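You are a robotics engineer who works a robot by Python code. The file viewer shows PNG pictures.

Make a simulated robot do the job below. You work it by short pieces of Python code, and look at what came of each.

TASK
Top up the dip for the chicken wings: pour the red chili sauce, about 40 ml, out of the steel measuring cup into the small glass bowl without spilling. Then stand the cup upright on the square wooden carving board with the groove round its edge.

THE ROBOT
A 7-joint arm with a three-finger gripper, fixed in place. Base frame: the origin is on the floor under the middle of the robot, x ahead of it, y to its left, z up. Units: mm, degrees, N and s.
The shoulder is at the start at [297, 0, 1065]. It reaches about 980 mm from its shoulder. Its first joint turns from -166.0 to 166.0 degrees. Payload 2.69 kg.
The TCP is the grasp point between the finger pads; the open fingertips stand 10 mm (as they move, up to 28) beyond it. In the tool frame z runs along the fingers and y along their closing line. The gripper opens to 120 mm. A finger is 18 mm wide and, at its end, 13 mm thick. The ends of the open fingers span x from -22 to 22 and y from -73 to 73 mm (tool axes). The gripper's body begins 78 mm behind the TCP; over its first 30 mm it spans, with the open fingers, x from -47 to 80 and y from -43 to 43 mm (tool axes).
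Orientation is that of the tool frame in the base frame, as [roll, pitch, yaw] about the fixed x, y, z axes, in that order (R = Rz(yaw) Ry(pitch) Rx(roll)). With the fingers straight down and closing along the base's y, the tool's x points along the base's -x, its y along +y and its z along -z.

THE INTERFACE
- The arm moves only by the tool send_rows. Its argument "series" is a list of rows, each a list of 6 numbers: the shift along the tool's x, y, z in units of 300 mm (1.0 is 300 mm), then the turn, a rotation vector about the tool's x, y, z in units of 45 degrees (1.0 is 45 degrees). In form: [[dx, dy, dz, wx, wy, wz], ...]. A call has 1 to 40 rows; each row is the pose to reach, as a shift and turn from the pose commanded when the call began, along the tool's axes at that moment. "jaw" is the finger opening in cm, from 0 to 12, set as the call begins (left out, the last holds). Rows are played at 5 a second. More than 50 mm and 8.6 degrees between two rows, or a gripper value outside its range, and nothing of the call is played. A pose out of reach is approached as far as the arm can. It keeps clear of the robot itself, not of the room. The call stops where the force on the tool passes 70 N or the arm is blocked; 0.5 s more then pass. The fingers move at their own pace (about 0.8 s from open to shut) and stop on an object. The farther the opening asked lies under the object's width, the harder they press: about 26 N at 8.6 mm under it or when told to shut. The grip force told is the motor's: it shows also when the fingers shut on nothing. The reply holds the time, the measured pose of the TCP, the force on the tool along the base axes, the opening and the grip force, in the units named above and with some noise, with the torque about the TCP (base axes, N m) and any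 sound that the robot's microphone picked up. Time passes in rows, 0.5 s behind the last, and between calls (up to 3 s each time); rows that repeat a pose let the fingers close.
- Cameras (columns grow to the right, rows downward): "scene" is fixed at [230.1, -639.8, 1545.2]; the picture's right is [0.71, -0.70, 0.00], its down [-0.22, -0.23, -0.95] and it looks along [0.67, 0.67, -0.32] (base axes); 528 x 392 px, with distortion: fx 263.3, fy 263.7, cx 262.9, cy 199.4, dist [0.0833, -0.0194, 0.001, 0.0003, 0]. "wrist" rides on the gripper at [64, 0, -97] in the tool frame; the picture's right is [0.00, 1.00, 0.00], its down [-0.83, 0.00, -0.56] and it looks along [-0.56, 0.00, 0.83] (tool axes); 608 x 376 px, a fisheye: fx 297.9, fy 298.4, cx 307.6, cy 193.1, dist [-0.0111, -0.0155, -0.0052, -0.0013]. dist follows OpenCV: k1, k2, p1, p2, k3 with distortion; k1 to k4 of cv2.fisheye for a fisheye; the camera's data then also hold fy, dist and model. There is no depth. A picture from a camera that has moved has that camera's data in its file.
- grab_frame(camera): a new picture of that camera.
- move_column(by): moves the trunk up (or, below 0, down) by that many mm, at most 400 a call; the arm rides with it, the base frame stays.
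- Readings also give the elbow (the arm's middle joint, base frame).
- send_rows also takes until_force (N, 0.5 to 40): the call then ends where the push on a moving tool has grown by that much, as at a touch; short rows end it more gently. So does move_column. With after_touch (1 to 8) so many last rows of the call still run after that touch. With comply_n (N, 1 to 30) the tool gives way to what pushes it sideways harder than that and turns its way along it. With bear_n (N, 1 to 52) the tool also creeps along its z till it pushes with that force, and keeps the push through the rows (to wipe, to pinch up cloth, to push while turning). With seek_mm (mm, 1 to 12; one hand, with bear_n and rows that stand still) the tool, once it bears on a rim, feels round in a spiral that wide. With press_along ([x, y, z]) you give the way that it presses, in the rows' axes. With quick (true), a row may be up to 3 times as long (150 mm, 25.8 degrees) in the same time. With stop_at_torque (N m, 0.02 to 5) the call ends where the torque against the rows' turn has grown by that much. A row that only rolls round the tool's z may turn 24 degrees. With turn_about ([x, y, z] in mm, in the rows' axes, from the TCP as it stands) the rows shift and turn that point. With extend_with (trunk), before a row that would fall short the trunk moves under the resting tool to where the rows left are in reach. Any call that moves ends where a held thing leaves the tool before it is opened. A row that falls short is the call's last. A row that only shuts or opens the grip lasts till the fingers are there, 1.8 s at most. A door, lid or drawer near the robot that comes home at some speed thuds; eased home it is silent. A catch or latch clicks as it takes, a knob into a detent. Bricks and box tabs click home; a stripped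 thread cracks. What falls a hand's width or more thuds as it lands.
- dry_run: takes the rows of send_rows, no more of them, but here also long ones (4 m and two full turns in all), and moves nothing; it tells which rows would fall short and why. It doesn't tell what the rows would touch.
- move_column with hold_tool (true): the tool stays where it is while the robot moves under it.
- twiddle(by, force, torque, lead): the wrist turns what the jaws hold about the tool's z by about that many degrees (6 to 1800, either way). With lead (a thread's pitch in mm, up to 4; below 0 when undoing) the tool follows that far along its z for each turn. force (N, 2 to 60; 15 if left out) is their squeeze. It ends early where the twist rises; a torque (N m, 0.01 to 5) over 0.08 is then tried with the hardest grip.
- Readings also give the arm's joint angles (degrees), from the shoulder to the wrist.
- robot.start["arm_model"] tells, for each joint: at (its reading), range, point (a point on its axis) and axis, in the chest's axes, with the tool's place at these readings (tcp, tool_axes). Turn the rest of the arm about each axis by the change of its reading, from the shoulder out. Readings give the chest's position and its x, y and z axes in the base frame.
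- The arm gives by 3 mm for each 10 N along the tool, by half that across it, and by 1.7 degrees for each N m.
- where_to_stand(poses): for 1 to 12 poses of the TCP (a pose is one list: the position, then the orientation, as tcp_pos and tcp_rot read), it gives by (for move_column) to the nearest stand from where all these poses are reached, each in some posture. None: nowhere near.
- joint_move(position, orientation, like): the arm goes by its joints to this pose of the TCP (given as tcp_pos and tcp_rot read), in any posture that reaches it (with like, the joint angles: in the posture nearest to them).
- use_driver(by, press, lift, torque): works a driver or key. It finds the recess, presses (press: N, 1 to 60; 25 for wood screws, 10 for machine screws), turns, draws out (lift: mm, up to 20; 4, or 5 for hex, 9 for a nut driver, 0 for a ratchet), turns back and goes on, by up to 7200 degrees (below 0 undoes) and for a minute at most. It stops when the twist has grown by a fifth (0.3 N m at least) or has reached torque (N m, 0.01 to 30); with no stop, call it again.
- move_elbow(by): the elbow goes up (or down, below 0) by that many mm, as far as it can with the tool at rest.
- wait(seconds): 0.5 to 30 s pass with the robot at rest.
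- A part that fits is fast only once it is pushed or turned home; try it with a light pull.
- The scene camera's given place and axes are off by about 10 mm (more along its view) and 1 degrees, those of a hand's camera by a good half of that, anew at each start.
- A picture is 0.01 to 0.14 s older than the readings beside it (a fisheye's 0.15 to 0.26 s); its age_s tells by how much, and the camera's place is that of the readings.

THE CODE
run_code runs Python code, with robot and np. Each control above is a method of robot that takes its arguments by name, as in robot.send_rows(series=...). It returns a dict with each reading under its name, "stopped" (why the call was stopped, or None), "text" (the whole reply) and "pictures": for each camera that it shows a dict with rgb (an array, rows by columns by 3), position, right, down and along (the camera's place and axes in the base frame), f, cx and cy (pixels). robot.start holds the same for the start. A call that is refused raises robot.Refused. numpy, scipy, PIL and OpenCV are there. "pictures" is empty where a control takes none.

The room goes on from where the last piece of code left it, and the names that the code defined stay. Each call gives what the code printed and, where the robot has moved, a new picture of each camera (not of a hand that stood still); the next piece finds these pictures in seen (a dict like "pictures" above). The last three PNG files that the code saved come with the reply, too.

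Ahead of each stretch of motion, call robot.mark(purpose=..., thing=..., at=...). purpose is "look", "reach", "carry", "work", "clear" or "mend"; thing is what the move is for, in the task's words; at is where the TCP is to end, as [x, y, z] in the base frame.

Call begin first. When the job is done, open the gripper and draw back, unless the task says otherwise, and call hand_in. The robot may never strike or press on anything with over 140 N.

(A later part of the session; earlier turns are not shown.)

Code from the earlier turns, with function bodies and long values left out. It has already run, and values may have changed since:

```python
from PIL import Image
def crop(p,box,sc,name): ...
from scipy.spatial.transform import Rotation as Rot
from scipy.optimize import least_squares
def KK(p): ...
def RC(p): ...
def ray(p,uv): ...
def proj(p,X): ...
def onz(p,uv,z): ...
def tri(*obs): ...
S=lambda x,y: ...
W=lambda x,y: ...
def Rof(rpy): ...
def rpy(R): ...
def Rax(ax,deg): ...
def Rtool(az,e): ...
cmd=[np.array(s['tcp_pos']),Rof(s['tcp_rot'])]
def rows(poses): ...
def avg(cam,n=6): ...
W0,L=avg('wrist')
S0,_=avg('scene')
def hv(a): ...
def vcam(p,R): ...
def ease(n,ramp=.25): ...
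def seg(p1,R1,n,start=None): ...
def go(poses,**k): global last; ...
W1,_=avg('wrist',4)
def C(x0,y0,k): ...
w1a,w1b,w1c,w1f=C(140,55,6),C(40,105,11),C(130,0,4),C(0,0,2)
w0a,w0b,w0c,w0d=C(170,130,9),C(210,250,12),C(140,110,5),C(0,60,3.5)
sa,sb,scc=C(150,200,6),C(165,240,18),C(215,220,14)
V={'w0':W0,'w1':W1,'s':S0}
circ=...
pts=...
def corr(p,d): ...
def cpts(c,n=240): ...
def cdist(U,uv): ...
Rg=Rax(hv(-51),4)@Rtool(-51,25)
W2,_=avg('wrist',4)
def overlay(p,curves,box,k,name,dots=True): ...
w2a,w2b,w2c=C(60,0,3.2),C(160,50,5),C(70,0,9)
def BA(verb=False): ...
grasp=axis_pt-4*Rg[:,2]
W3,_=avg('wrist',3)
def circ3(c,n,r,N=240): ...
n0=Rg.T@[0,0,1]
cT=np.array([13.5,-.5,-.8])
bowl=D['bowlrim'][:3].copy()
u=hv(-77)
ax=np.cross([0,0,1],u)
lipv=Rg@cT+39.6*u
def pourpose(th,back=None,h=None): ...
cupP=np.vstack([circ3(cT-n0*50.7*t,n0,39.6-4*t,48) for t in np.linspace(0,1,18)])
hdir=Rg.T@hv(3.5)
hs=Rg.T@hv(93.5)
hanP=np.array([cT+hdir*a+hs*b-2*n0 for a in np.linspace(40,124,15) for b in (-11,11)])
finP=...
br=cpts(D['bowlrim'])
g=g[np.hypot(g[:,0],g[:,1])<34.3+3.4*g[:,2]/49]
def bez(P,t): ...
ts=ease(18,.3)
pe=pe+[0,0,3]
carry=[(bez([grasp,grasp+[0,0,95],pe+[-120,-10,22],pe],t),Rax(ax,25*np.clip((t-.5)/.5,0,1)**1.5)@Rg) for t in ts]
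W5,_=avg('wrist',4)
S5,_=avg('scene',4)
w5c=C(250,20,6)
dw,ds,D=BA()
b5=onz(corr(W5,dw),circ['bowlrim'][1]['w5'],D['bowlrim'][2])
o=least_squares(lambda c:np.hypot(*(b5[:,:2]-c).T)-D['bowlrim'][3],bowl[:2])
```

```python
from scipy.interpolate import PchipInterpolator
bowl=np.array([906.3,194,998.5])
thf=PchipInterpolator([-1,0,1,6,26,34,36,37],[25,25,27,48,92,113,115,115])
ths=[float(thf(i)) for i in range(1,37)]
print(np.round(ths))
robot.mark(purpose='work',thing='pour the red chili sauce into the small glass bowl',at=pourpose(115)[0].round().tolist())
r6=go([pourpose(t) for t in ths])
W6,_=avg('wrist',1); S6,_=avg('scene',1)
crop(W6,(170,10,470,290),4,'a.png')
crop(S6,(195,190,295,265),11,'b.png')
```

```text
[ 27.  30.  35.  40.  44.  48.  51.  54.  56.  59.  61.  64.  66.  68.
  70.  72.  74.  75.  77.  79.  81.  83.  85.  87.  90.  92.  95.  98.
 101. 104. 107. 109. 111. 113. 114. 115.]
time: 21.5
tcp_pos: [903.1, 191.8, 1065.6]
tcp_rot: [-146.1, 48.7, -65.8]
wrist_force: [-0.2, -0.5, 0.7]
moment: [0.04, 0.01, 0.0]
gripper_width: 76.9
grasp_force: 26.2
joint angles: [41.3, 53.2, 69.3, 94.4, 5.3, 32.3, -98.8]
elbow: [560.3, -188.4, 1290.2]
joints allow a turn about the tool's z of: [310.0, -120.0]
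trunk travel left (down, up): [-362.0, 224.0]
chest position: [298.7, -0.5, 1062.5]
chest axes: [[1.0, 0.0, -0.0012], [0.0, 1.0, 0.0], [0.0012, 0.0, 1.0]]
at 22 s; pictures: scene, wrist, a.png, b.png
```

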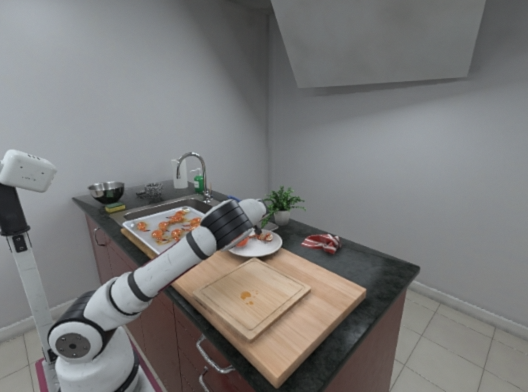

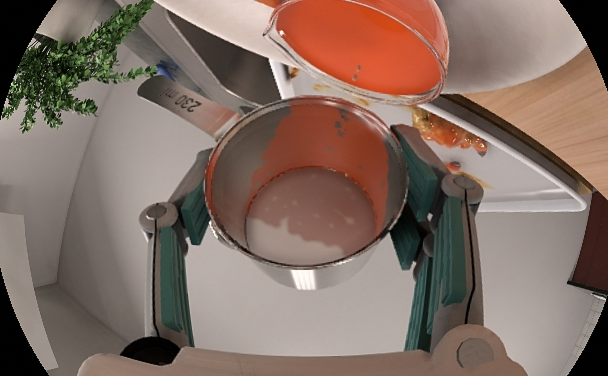

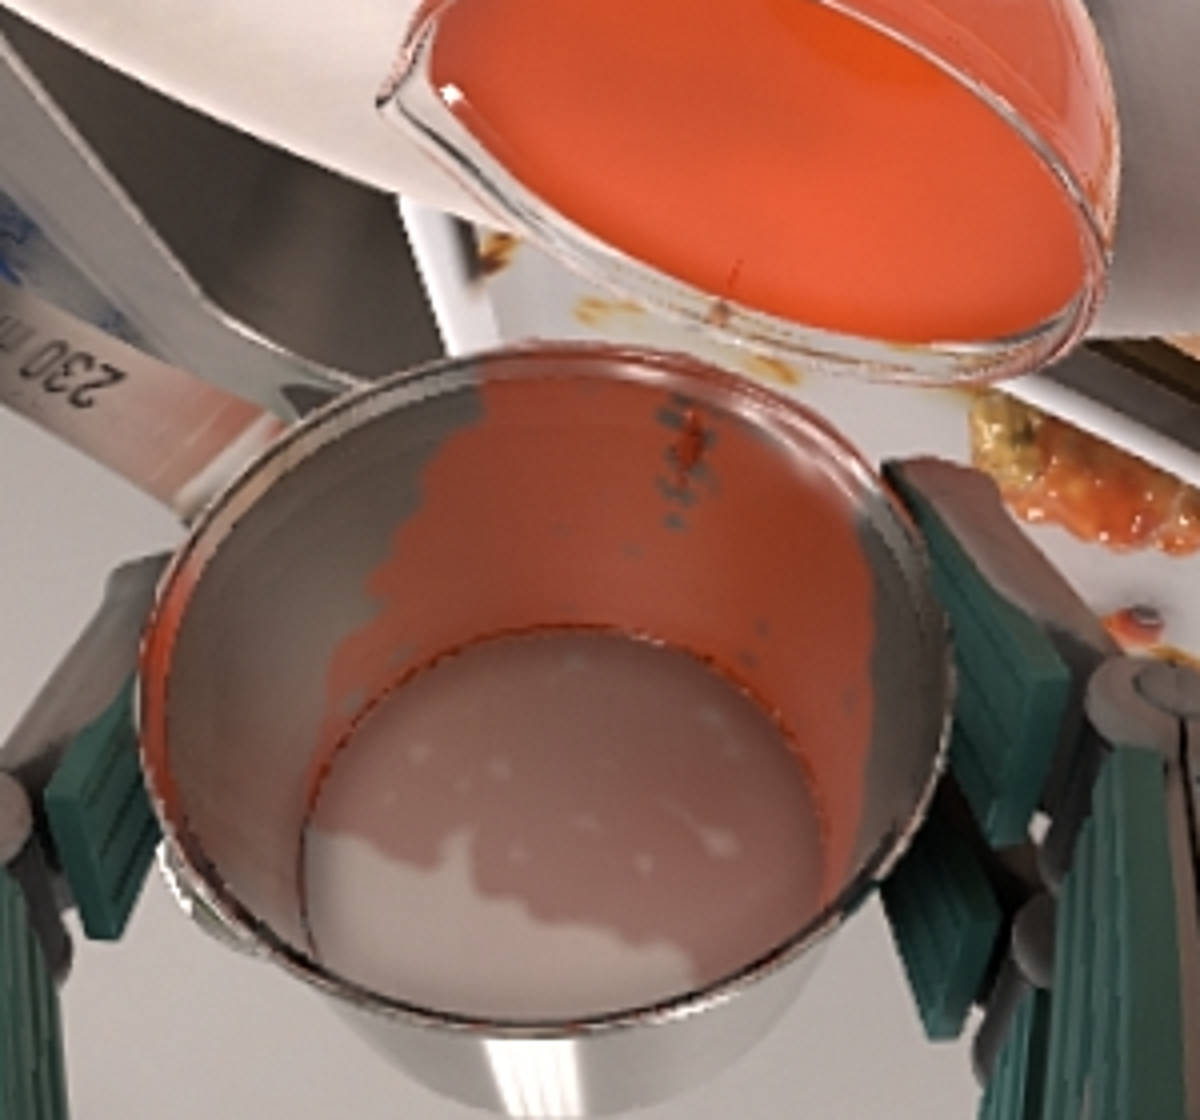

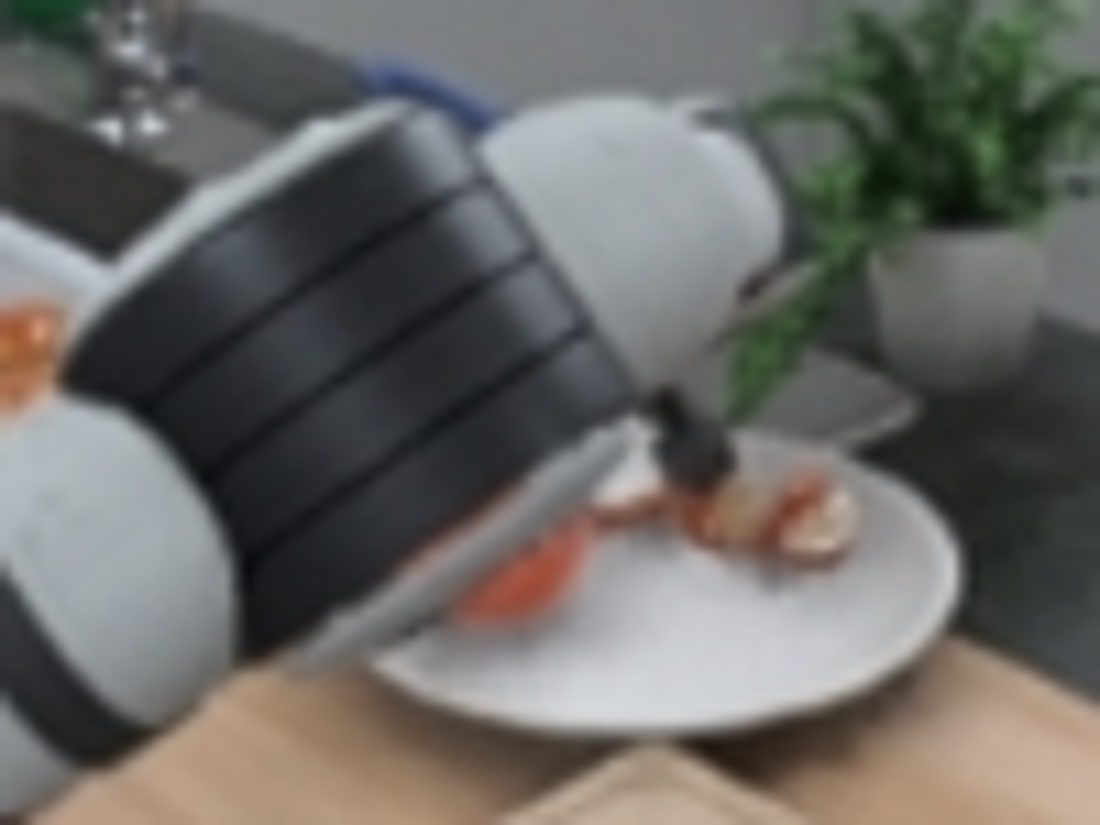

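```python
r7=robot.wait(seconds=1.0); print(r7['text'])
W7,_=avg('wrist',2)
crop(W7,(170,0,470,280),4,'a.png')
Sc=corr(S0,ds); zc=964.5
cor=onz(Sc,sa([(254,553),(628,342),(968,522),(600,838)]),zc); print(cor.round(),cor.mean(0))
print('stain',onz(Sc,sa([(575,572),(605,618),(640,550),(548,572)]),zc).round())
```

```text
time: 25.2
tcp_pos: [903.1, 191.7, 1065.7]
tcp_rot: [-146.1, 48.7, -65.8]
wrist_force: [0.8, 0.0, -0.6]
mean force: [-0.3, -0.06, -0.63]
moment: [0.03, 0.01, 0.0]
gripper_width: 76.9
grasp_force: 25.5
joint angles: [41.3, 53.2, 69.3, 94.4, 5.3, 32.4, -98.8]
elbow: [560.3, -188.4, 1290.2]
trunk travel left (down, up): [-362.0, 224.0]
chest position: [298.7, -0.5, 1062.5]
chest axes: [[1.0, 0.0, -0.0012], [0.0, 1.0, 0.0], [0.0012, 0.0, 1.0]]
[[ 578.   44.  964.]
 [ 871.   57.  964.]
 [ 881. -219.  964.]
 [ 589. -231.  964.]] [729.75562687 -87.25362722 964.5       ]
stain [[ 693.  -94.  964.]
 [ 681. -132.  964.]
 [ 730. -106.  964.]
 [ 682.  -83.  964.]]
at 25 s; pictures: scene, wrist, a.png
```

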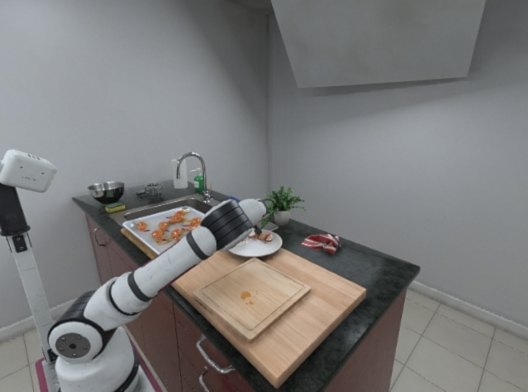

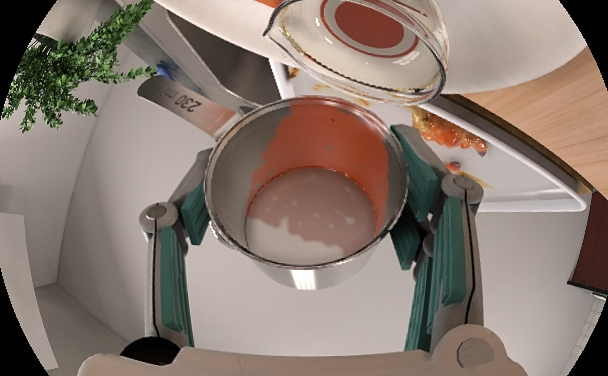

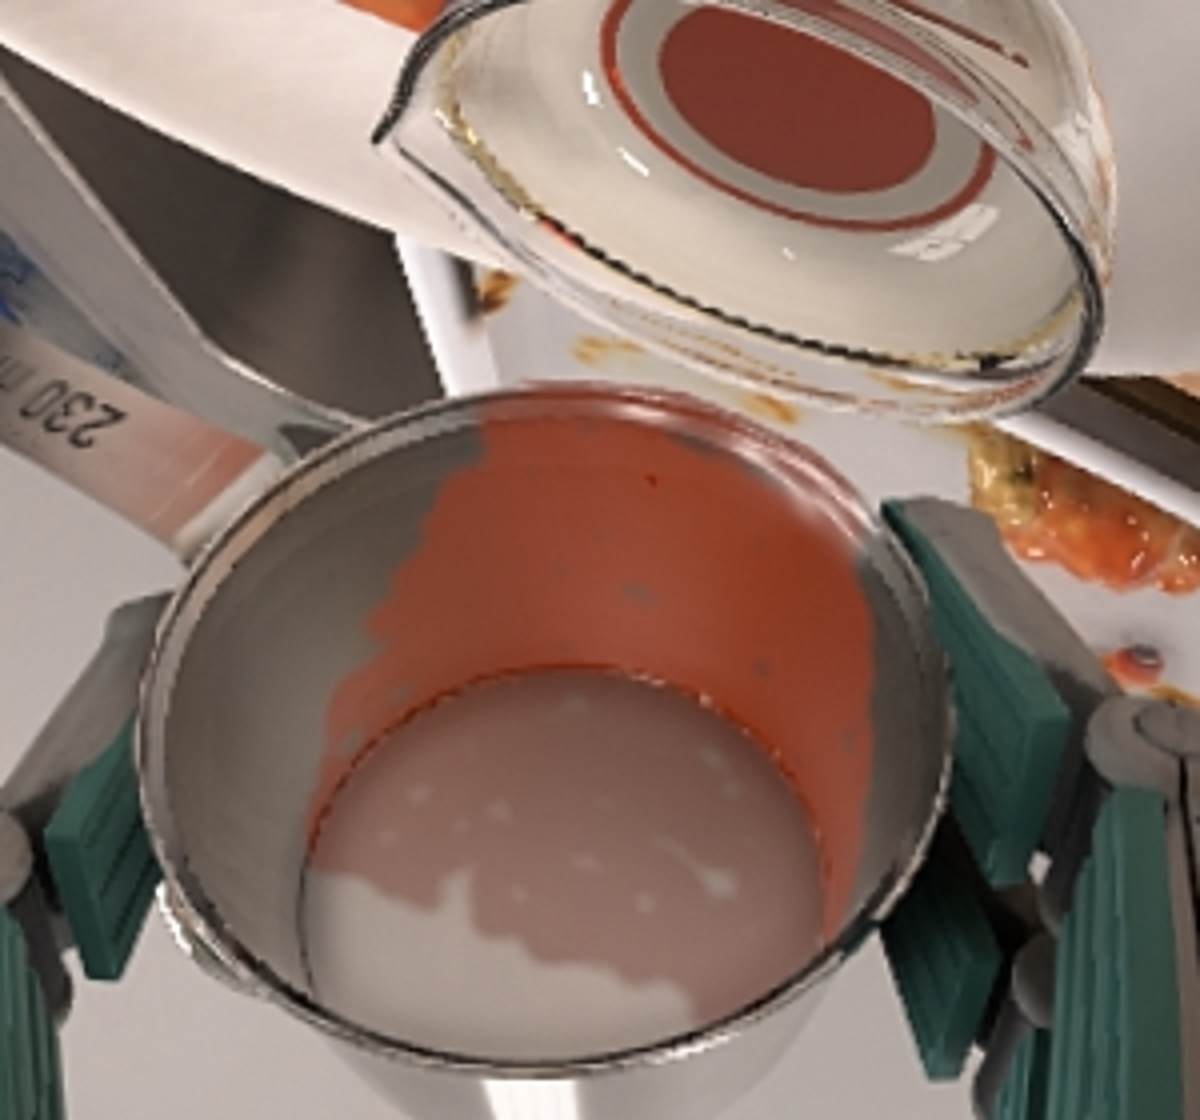

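```python
W8,_=avg('wrist',2); S8,_=avg('scene',3)
a=np.vstack([W6['rgb'][:150],W7['rgb'][:150],W8['rgb'][:150]])
Image.fromarray(a).resize((1216,900),Image.BICUBIC).save('a.png')
a=np.hstack([S0['rgb'][215:265,215:290],S6['rgb'][215:265,215:290],S8['rgb'][215:265,215:290]])
Image.fromarray(a).resize((1575,350),Image.BICUBIC).save('b.png')
# level of the orange edge in the earlier picture
w6a=C(170,10,4); e6=w6a([(432,50),(470,125),(560,205),(680,275),(800,320),(940,342),(1040,325),(1085,280)])
Q=corr(W6,dw)
o=least_squares(lambda c:cdist(proj(Q,cpts([906,194.2,c[0],c[1]])),e6),[988,36]); print(o.x,o.fun.round(1))
overlay(corr(W8,dw),[cpts(D['bowlrim'],60),cpts([906,194.2,*o.x],60)],(230,0,470,130),5,'c.png')
```

```text
[996.85811196  40.49283529] [ 0.8  0.7  1.   0.2 -0.4 -1.  -1.4  0.2]
at 25 s; pictures: a.png, b.png, c.png
```

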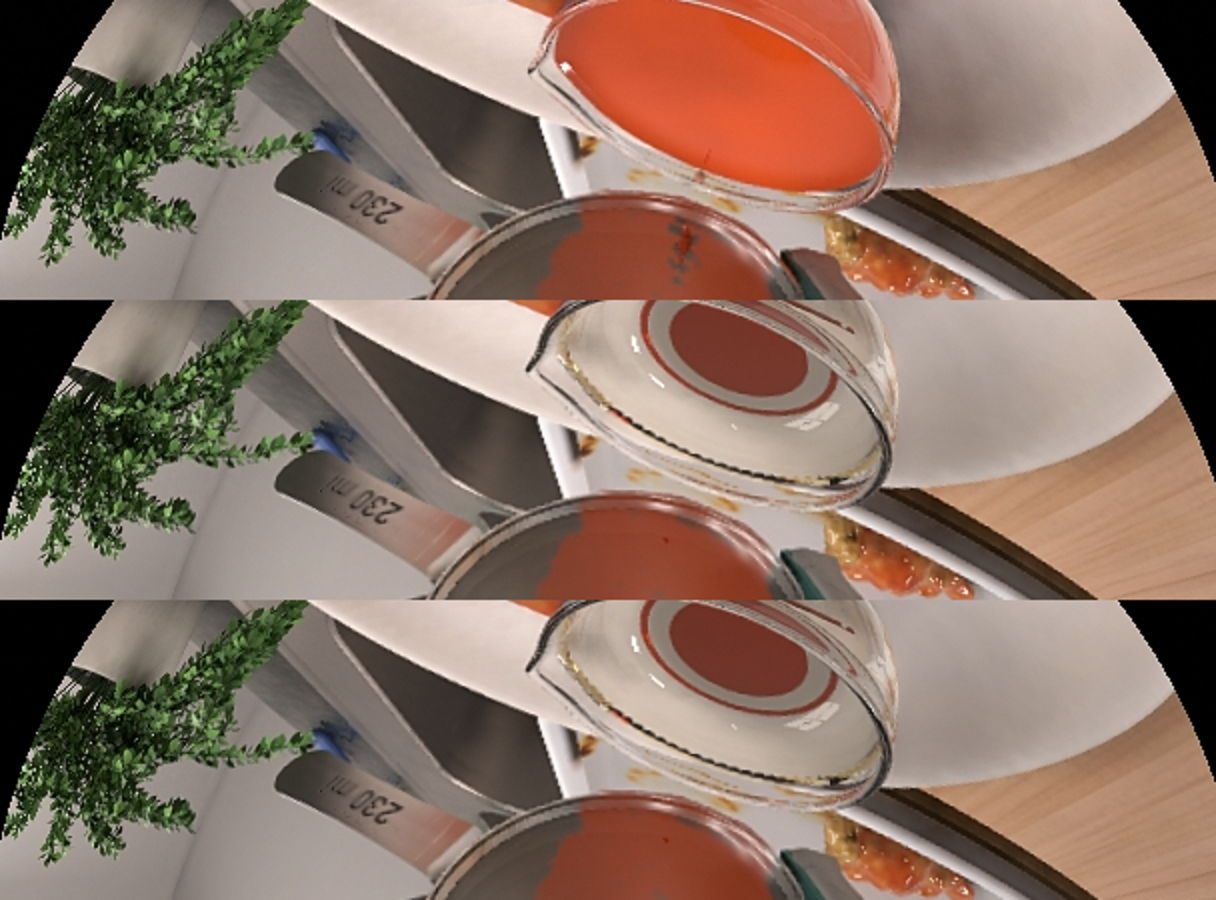

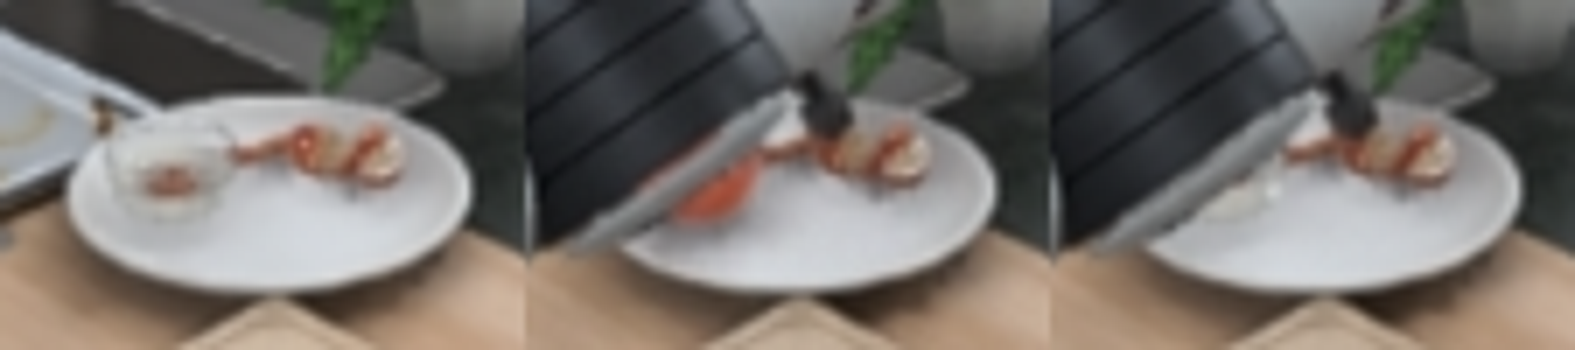

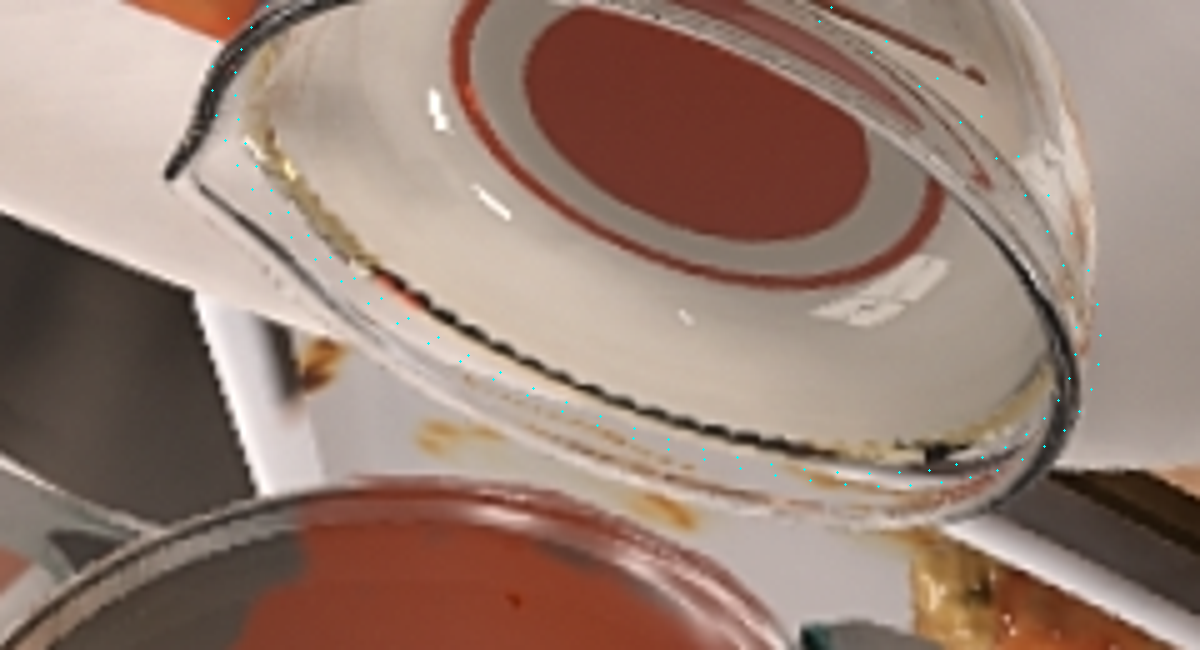

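```python
obs=[(W5,w5c([(400,440),(470,370),(560,325),(660,310),(780,330),(880,390),(950,480),(990,580)])),(W2,w2c([(280,615),(350,530),(450,465),(560,410),(660,385)])),(W1,w1b([(600,315),(520,350),(440,460),(380,600),(365,750)]))]
o=least_squares(lambda c:np.concatenate([cdist(proj(corr(w,dw),cpts([906,194.2,c[0],c[1]])),e) for w,e in obs]),[982,36]); print('before: z,r',o.x.round(1),o.fun.std().round(2)); lv0=o.x
w8=C(230,0,5); Q=corr(W8,dw)
rim8=w8([(420,385),(560,455),(700,503),(850,527),(980,520),(1050,470),(1080,400),(1055,300),(960,185),(850,100),(700,25),(230,45)])
o=least_squares(lambda c:cdist(proj(Q,cpts([*c,42.6])),rim8),[906,194,997]); print('rim now',o.x.round(1),o.fun.std().round(2)); b8=o.x
m8=w8([(258,120),(300,195),(400,290),(520,355),(650,408),(800,445),(930,452),(1020,420)])
o=least_squares(lambda c:cdist(proj(Q,cpts([b8[0],b8[1],c[0],c[1]])),m8),[990,38]); print('after: z,r',o.x.round(1),o.fun.std().round(2)); lv1=o.x
d0,d1=D['bowlrim'][2]-lv0[0],b8[2]-lv1[0]; print('below rim',d0,d1,'ml',(d0-d1)*np.pi*((lv0[1]+lv1[1])/2)**2/1000)
```

```text
before: z,r [983.   37.9] 0.9
rim now [ 905.9  196.7 1001.7] 0.4
after: z,r [992.4  41.5] 0.5
below rim 14.166621258903433 9.39247309252221 ml 23.633485564186934
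at 25 s; pictures: none, as the robot has not moved
```

```python
place=np.array([733,-46,1004.]); above=place+[0,0,13]
N=34; eth=np.r_[ease(21,.22),np.ones(N-21)]; etr=np.r_[np.zeros(11),ease(N-11,.35)]
back=[]
for a,t in zip(eth,etr):
    th=115*(1-a); p,R=pourpose(th); p=p+[0,0,20*min(1,a/.55)]
    q=p+(above-p)*t; q[2]=p[2]+(above[2]-p[2])*t**3
    back.append((q,R))
pp,RR=cmd
for p,R in back:
    X=np.vstack([cupP,hanP,finP])@R.T+p
    print(p.round(),round(float(np.sqrt(((X[:,None]-(cpts(D['bowlrim'])+[0,0,4])[None])**2).sum(2)).min())),round(X[:,2].min()),round(np.linalg.norm(p-pp)),round(np.degrees(Rot.from_matrix(RR.T@R).magnitude()),1)); pp,RR=p,R
print(robot.dry_run(series=rows(back+[(place-[0,0,6],Rg),(place-80*Rg[:,2]+[0,0,25],Rg),(place-90*Rg[:,2]+[0,0,110],Rg)]))['text'])
Q=corr(W3,dw)
bot=onz(Q,w1f([(560,112),(700,158),(850,218),(975,287)]),951.1); print(bot.round(1))
for z in (963,965,967,969): print(z,onz(Q,w1f([(560,86),(700,130),(850,190),(975,260)]),z).round(1).tolist())
```

```text
[ 905.  193. 1066.] 16 1017 1 1.1
[ 904.  196. 1067.] 16 1017 3 3.2
[ 903.  200. 1068.] 17 1018 5 4.9
[ 902.  206. 1070.] 18 1019 6 6.0
[ 900.  212. 1070.] 19 1020 6 6.5
[ 899.  218. 1071.] 20 1021 6 6.5
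[ 898.  224. 1072.] 22 1023 6 6.5
[ 896.  228. 1072.] 24 1023 5 6.5
[ 895.  233. 1073.] 25 1021 5 6.5
[ 894.  237. 1074.] 24 1020 4 6.5
[ 894.  241. 1076.] 24 1021 4 6.5
[ 892.  243. 1077.] 22 1021 3 6.5
[ 888.  241. 1077.] 21 1022 4 6.5
[ 883.  236. 1078.] 23 1024 7 6.5
[ 877.  228. 1079.] 27 1027 10 6.5
[ 869.  217. 1079.] 29 1029 14 6.5
[ 861.  203. 1079.] 30 1031 16 6.5
[ 852.  187. 1078.] 33 1034 18 6.0
[ 843.  169. 1077.] 36 1036 20 4.9
[ 834.  152. 1075.] 36 1036 20 3.2
[ 825.  134. 1074.] 41 1036 20 1.1
[ 816.  116. 1072.] 53 1033 20 0.0
[ 807.   98. 1069.] 68 1031 20 0.0
[ 797.   80. 1066.] 83 1027 20 0.0
[ 788.   62. 1062.] 97 1023 20 0.0
[ 779.   45. 1057.] 113 1019 21 0.0
[ 770.   27. 1051.] 126 1013 21 0.0
[ 761.   10. 1045.] 139 1007 20 0.0
[ 754.   -6. 1038.] 152 1000 19 0.0
[ 747.  -20. 1031.] 165 993 17 0.0
[ 741.  -31. 1026.] 175 988 14 0.0
[ 737.  -39. 1021.] 183 983 10 0.0
[ 734.  -44. 1018.] 188 980 6 0.0
[ 733.  -46. 1017.] 190 979 2 0.0
every row is in reach
[[759.9  59.3 951.1]
 [693.4  52.4 951.1]
 [633.2  45.4 951.1]
 [582.1  43.3 951.1]]
963 [[760.5, 56.6, 963.0], [694.9, 51.0, 963.0], [636.0, 45.6, 963.0], [587.0, 45.0, 963.0]]
965 [[758.0, 58.9, 965.0], [693.4, 53.4, 965.0], [635.4, 48.2, 965.0], [587.1, 47.5, 965.0]]
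967 [[755.4, 61.2, 967.0], [691.9, 55.9, 967.0], [634.8, 50.7, 967.0], [587.3, 50.1, 967.0]]
969 [[752.9, 63.6, 969.0], [690.4, 58.3, 969.0], [634.2, 53.2, 969.0], [587.4, 52.6, 969.0]]
at 25 s; pictures: scene, wrist
```

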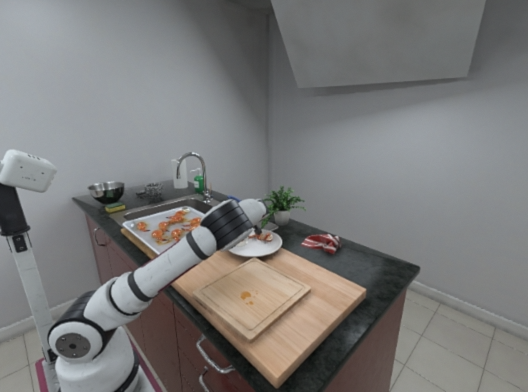

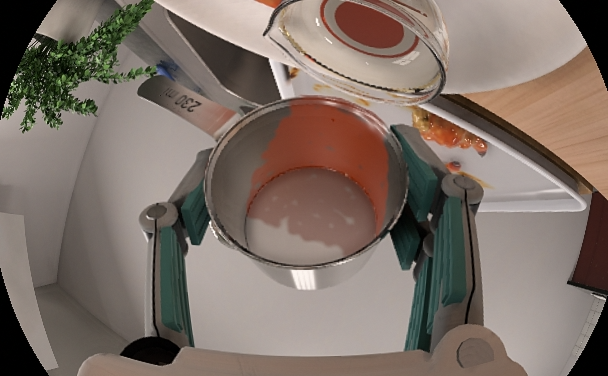

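```python
robot.mark(purpose='carry',thing='steel measuring cup to the square wooden carving board',at=place.tolist())
r9=go(back)
W9,_=avg('wrist',3); S9,_=avg('scene',3)
crop(W9,(0,0,608,376),2,'a.png')
crop(S9,(150,200,330,350),6,'b.png')
```

```text
time: 32.4
tcp_pos: [732.2, -45.5, 1018.7]
tcp_rot: [-170.8, -64.6, -59.5]
wrist_force: [-0.2, 0.1, -1.3]
moment: [-0.02, 0.02, -0.01]
gripper_width: 76.9
grasp_force: 25.8
joint angles: [-21.0, 17.1, 0.7, 141.1, -97.8, 60.2, -19.6]
elbow: [440.6, 53.7, 1427.3]
joints allow a turn about the tool's z of: [190.0, -150.0]
trunk travel left (down, up): [-362.0, 224.0]
chest position: [298.4, -0.1, 1062.6]
chest axes: [[1.0, 0.0, -0.0009], [0.0, 1.0, -0.0004], [0.0009, 0.0004, 1.0]]
at 33 s; pictures: scene, wrist, a.png, b.png
```

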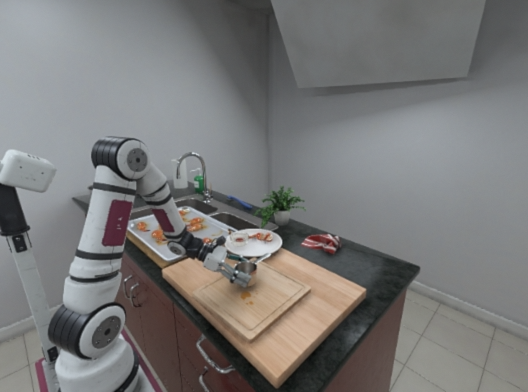

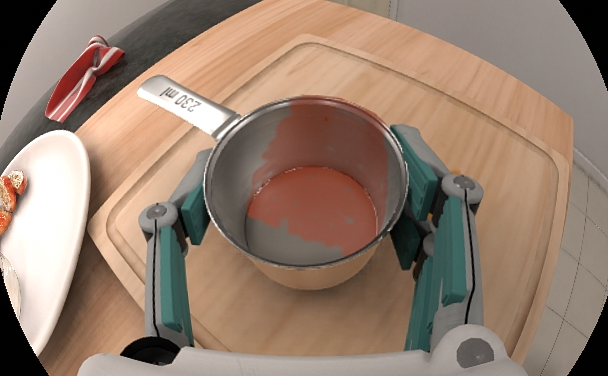

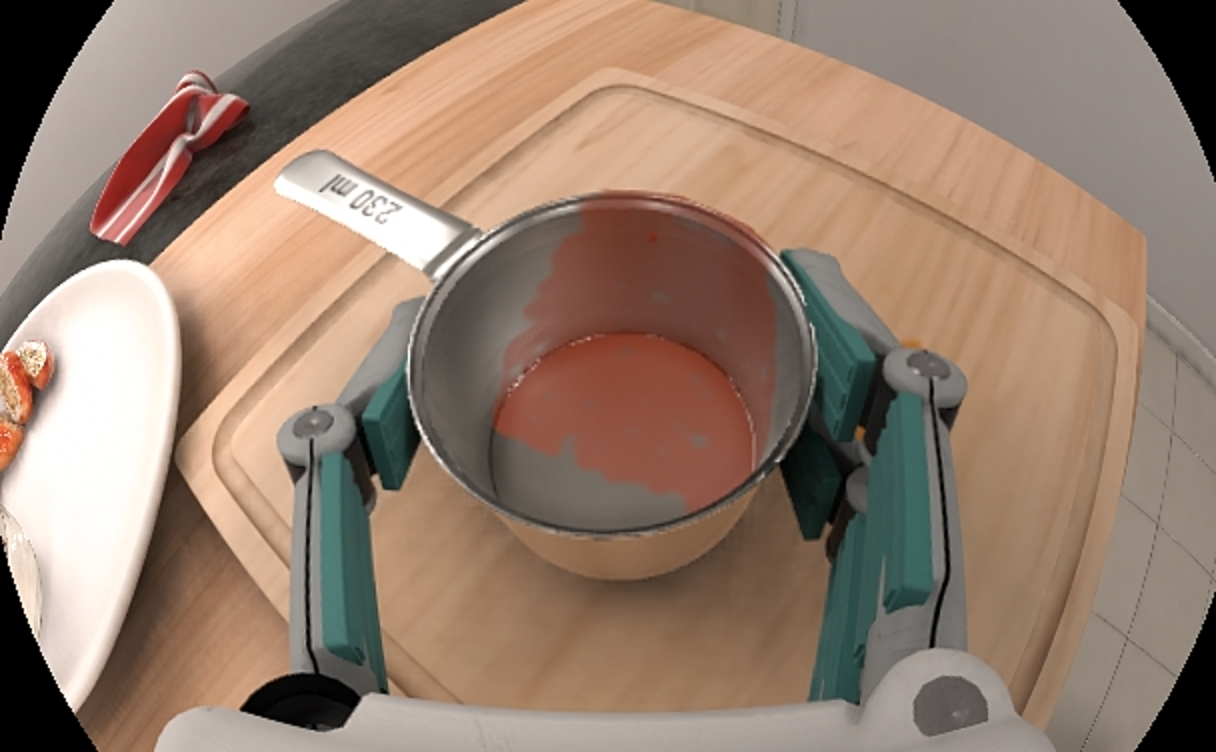

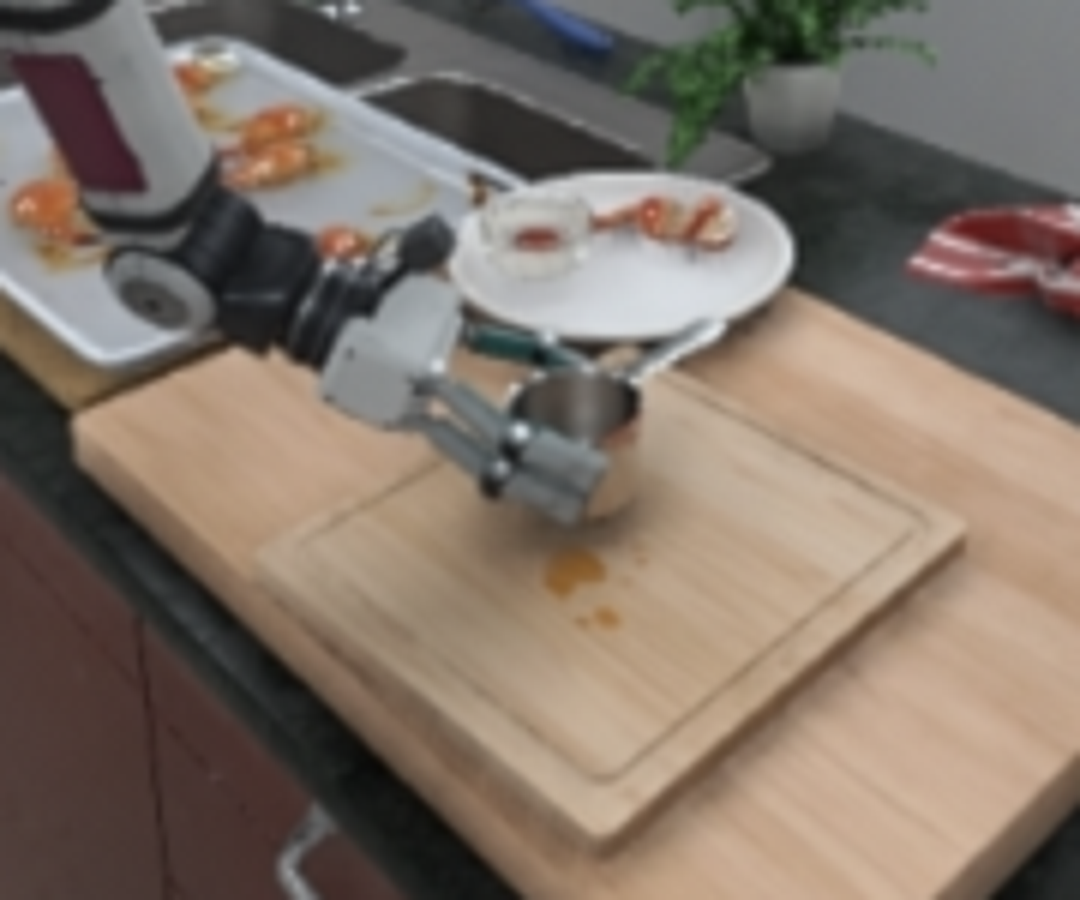

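```python
zs=[1013,1009.5,1007,1005,1003.5,1002,1000.5,999,997.5]
r10=go([(np.array([733,-46,z]),Rg) for z in zs],until_force=3)
```

```text
time: 34.5
tcp_pos: [732.6, -44.8, 1006.9]
tcp_rot: [-170.8, -64.6, -59.4]
wrist_force: [0.0, -0.4, -0.1]
moment: [-0.02, 0.0, -0.01]
gripper_width: 76.9
grasp_force: 25.8
joint angles: [-21.1, 19.2, 0.7, 141.5, -99.1, 60.6, -16.9]
elbow: [451.2, 56.6, 1421.8]
joints allow a turn about the tool's z of: [190.0, -150.0]
trunk travel left (down, up): [-362.0, 224.0]
chest position: [298.5, -0.1, 1062.6]
chest axes: [[1.0, 0.0, -0.001], [0.0, 1.0, -0.0004], [0.001, 0.0004, 1.0]]
stopped in row 6: the force on the tool changed by as much as was asked; the commanded pose now lies on the row's line, as far along as the tool got
at 35 s; pictures: scene, wrist
```

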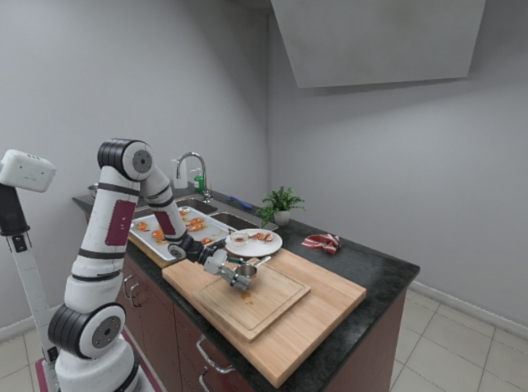

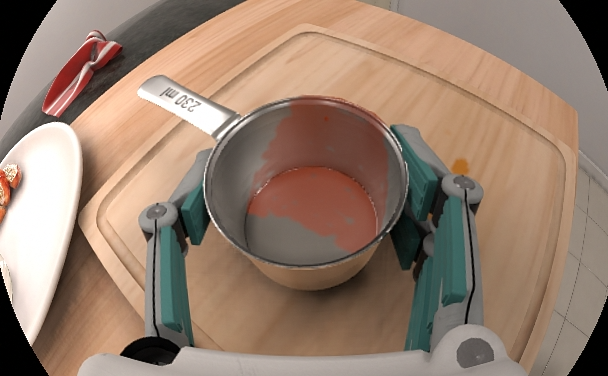

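```python
cmd[1]=Rg; p0=cmd[0].copy()
end=p0-125*Rg[:,2]+[10,15,55]
ret=[(p0,Rg)]*3+[(bez([p0,p0-90*Rg[:,2],end],t),Rg) for t in ease(10,.35)]
d=robot.dry_run(series=rows(ret))['text']; print(d,proj(vcam(end,Rg),[bowl,p0]))
if 'every row' in d:
    robot.mark(purpose='clear',thing='steel measuring cup',at=end.round().tolist())
    go([(p0,Rg)],jaw=12)
    r11=go(ret[3:])
    W11,_=avg('wrist',4); S11,_=avg('scene',6)
    crop(W11,(0,0,608,376),2,'a.png')
    a=np.hstack([S0['rgb'][200:350,150:330],S11['rgb'][200:350,150:330]])
    Image.fromarray(a).resize((1620,675),Image.BICUBIC).save('b.png')
    crop(W11,(0,90,150,290),5.5,'c.png')
```

```text
every row is in reach [[ 71.0424056  222.41330336]
 [329.88955683 142.54766528]]
time: 35.6
tcp_pos: [732.7, -45.3, 1006.8]
tcp_rot: [-171.2, -64.7, -59.3]
wrist_force: [-1.1, -0.2, 0.0]
mean force: [0.23, 0.11, -0.06]
moment: [0.01, 0.01, 0.0]
gripper_width: 120.0
grasp_force: 0.1
joint angles: [-21.0, 19.2, 0.7, 141.5, -99.1, 60.5, -17.0]
elbow: [451.2, 56.6, 1421.8]
joints allow a turn about the tool's z of: [190.0, -150.0]
trunk travel left (down, up): [-362.0, 224.0]
chest position: [298.4, -0.1, 1062.6]
chest axes: [[1.0, 0.0, -0.0009], [0.0, 1.0, -0.0004], [0.0009, 0.0004, 1.0]]
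time: 38.1
tcp_pos: [669.3, 55.3, 1114.7]
tcp_rot: [-171.2, -64.7, -59.0]
wrist_force: [0.4, -0.3, 0.4]
moment: [0.01, 0.05, 0.01]
gripper_width: 120.0
grasp_force: 0.0
joint angles: [-32.5, 3.5, 10.9, 136.0, -71.7, 73.5, -38.5]
elbow: [346.2, 39.9, 1453.5]
joints allow a turn about the tool's z of: [210.0, -130.0]
trunk travel left (down, up): [-362.0, 224.0]
chest position: [298.3, 0.0, 1062.6]
chest axes: [[1.0, 0.0, -0.0008], [0.0, 1.0, -0.0005], [0.0008, 0.0005, 1.0]]
at 38 s; pictures: scene, wrist, a.png, b.png, c.png
```

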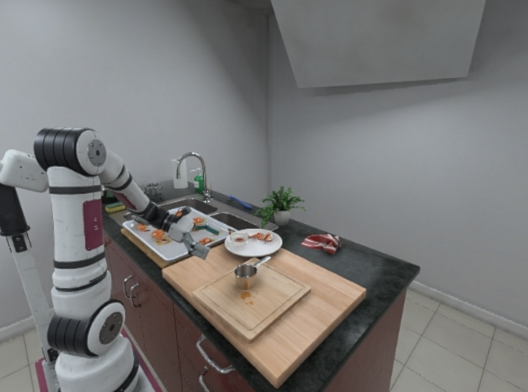

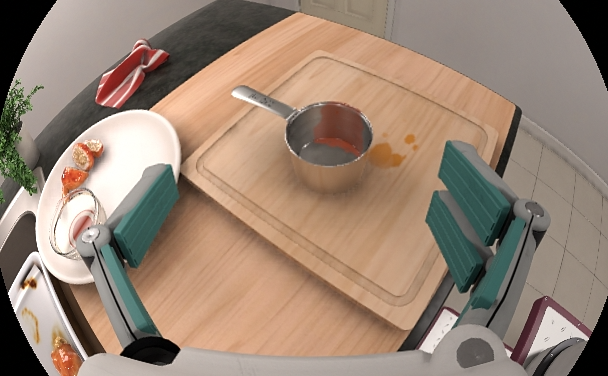

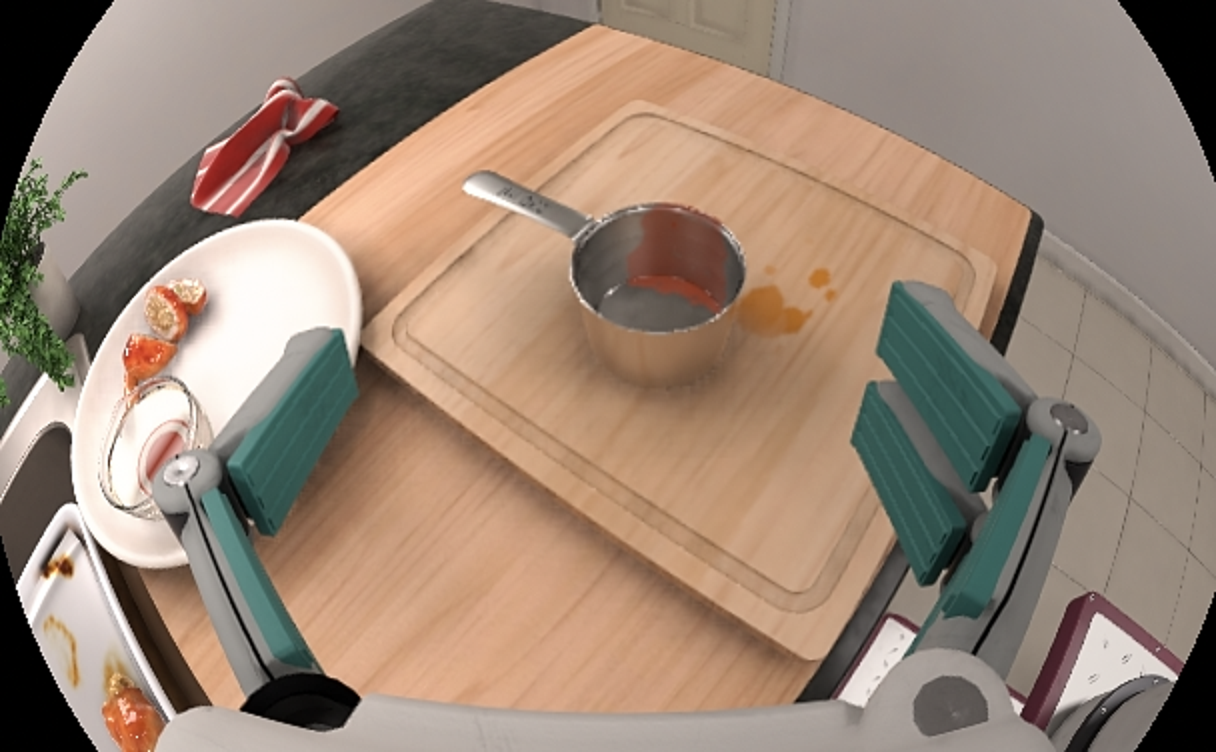

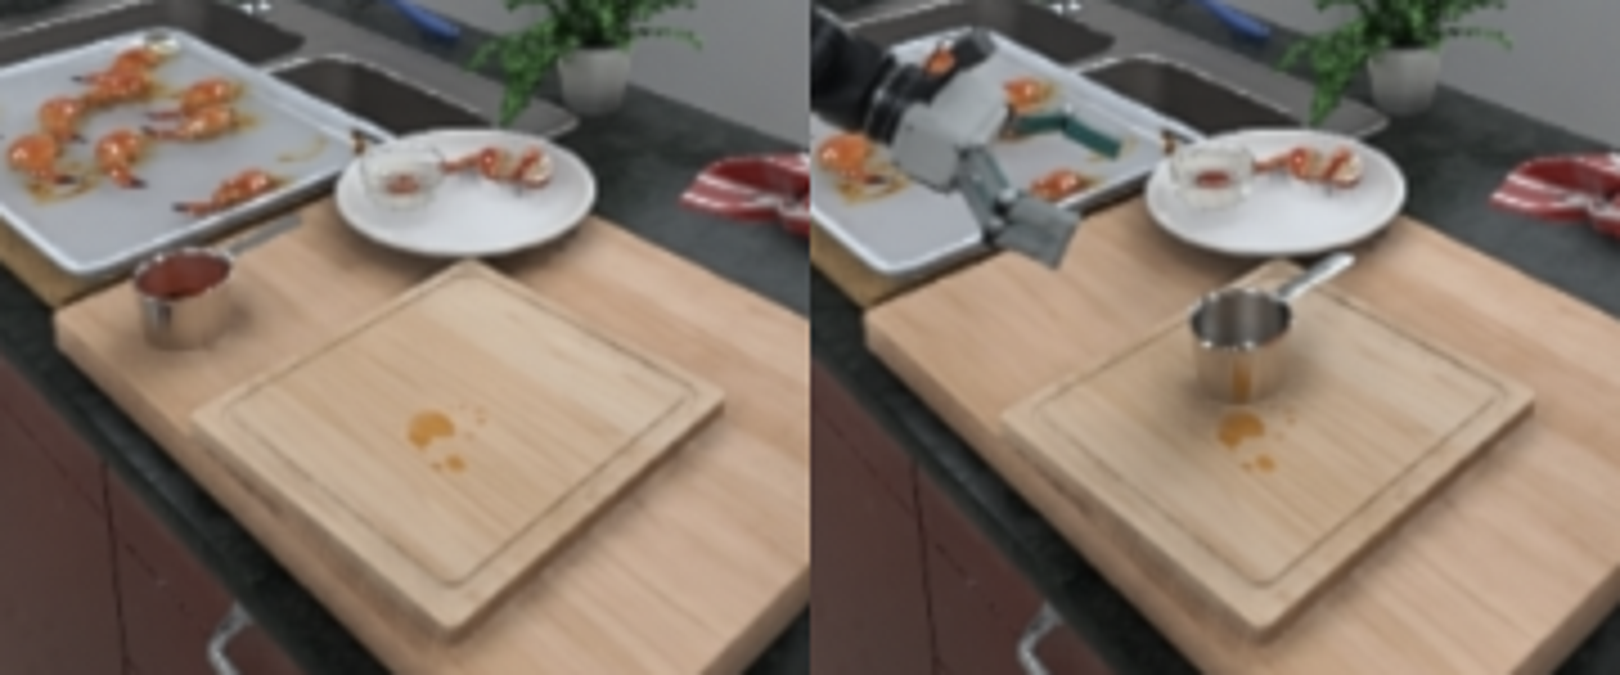

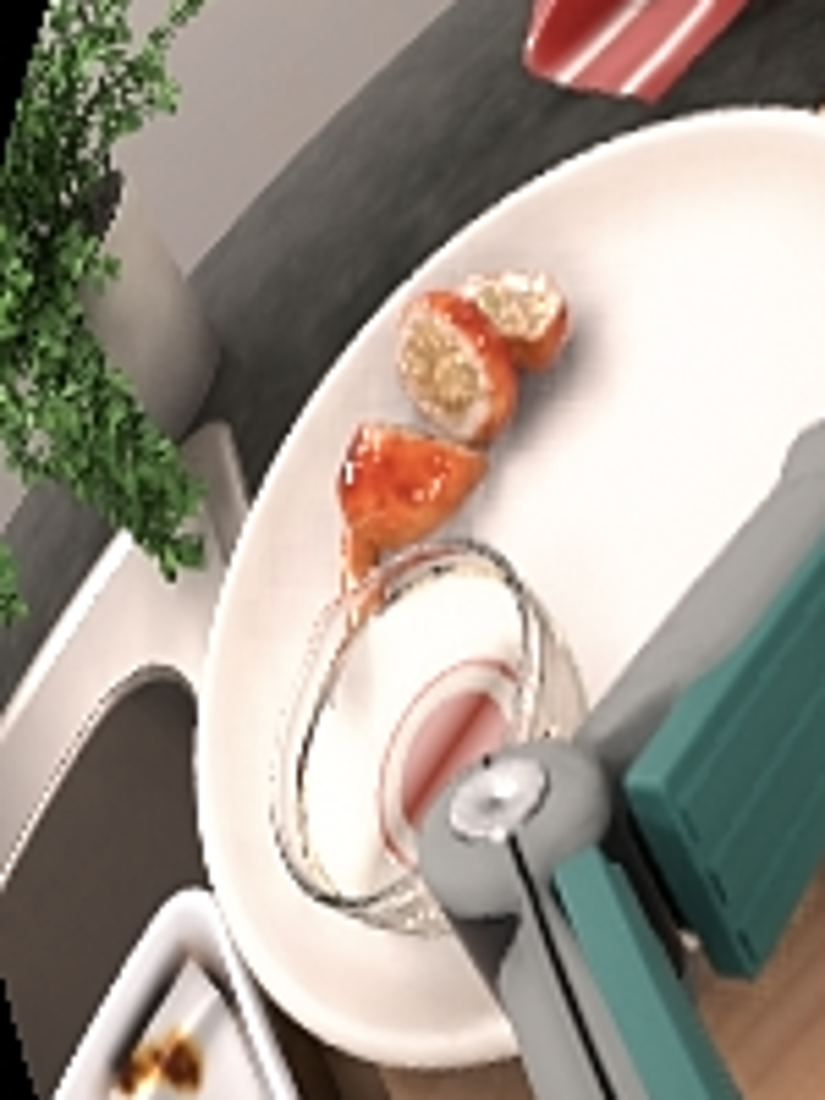

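```python
w11=C(0,90,5.5); Q=corr(W11,dw)
rim=w11([(455,538),(400,550),(320,625),(280,720),(270,810),(292,880),(340,908),(500,560),(530,620)])
o=least_squares(lambda c:cdist(proj(Q,cpts([*c,998,42.6])),rim),[906,194]); c=o.x; print(c.round(1),o.fun.std().round(2))
m=w11([(440,568),(385,598),(335,680),(302,770),(303,845),(330,890),(495,585)])
o=least_squares(lambda v:cdist(proj(Q,cpts([*c,*v])),m),[992,40]); print(o.x.round(1),o.fun.std().round(2),'ml',(o.x[0]-.8-lv0[0])*np.pi*39**2/1000)
```

```text
[906.1 192.4] 0.37
[991.4  38.3] 0.75 ml 36.58753818972677
at 38 s; pictures: none, as the robot has not moved
```

Request:
hand_in()

```text
Handed in.
```

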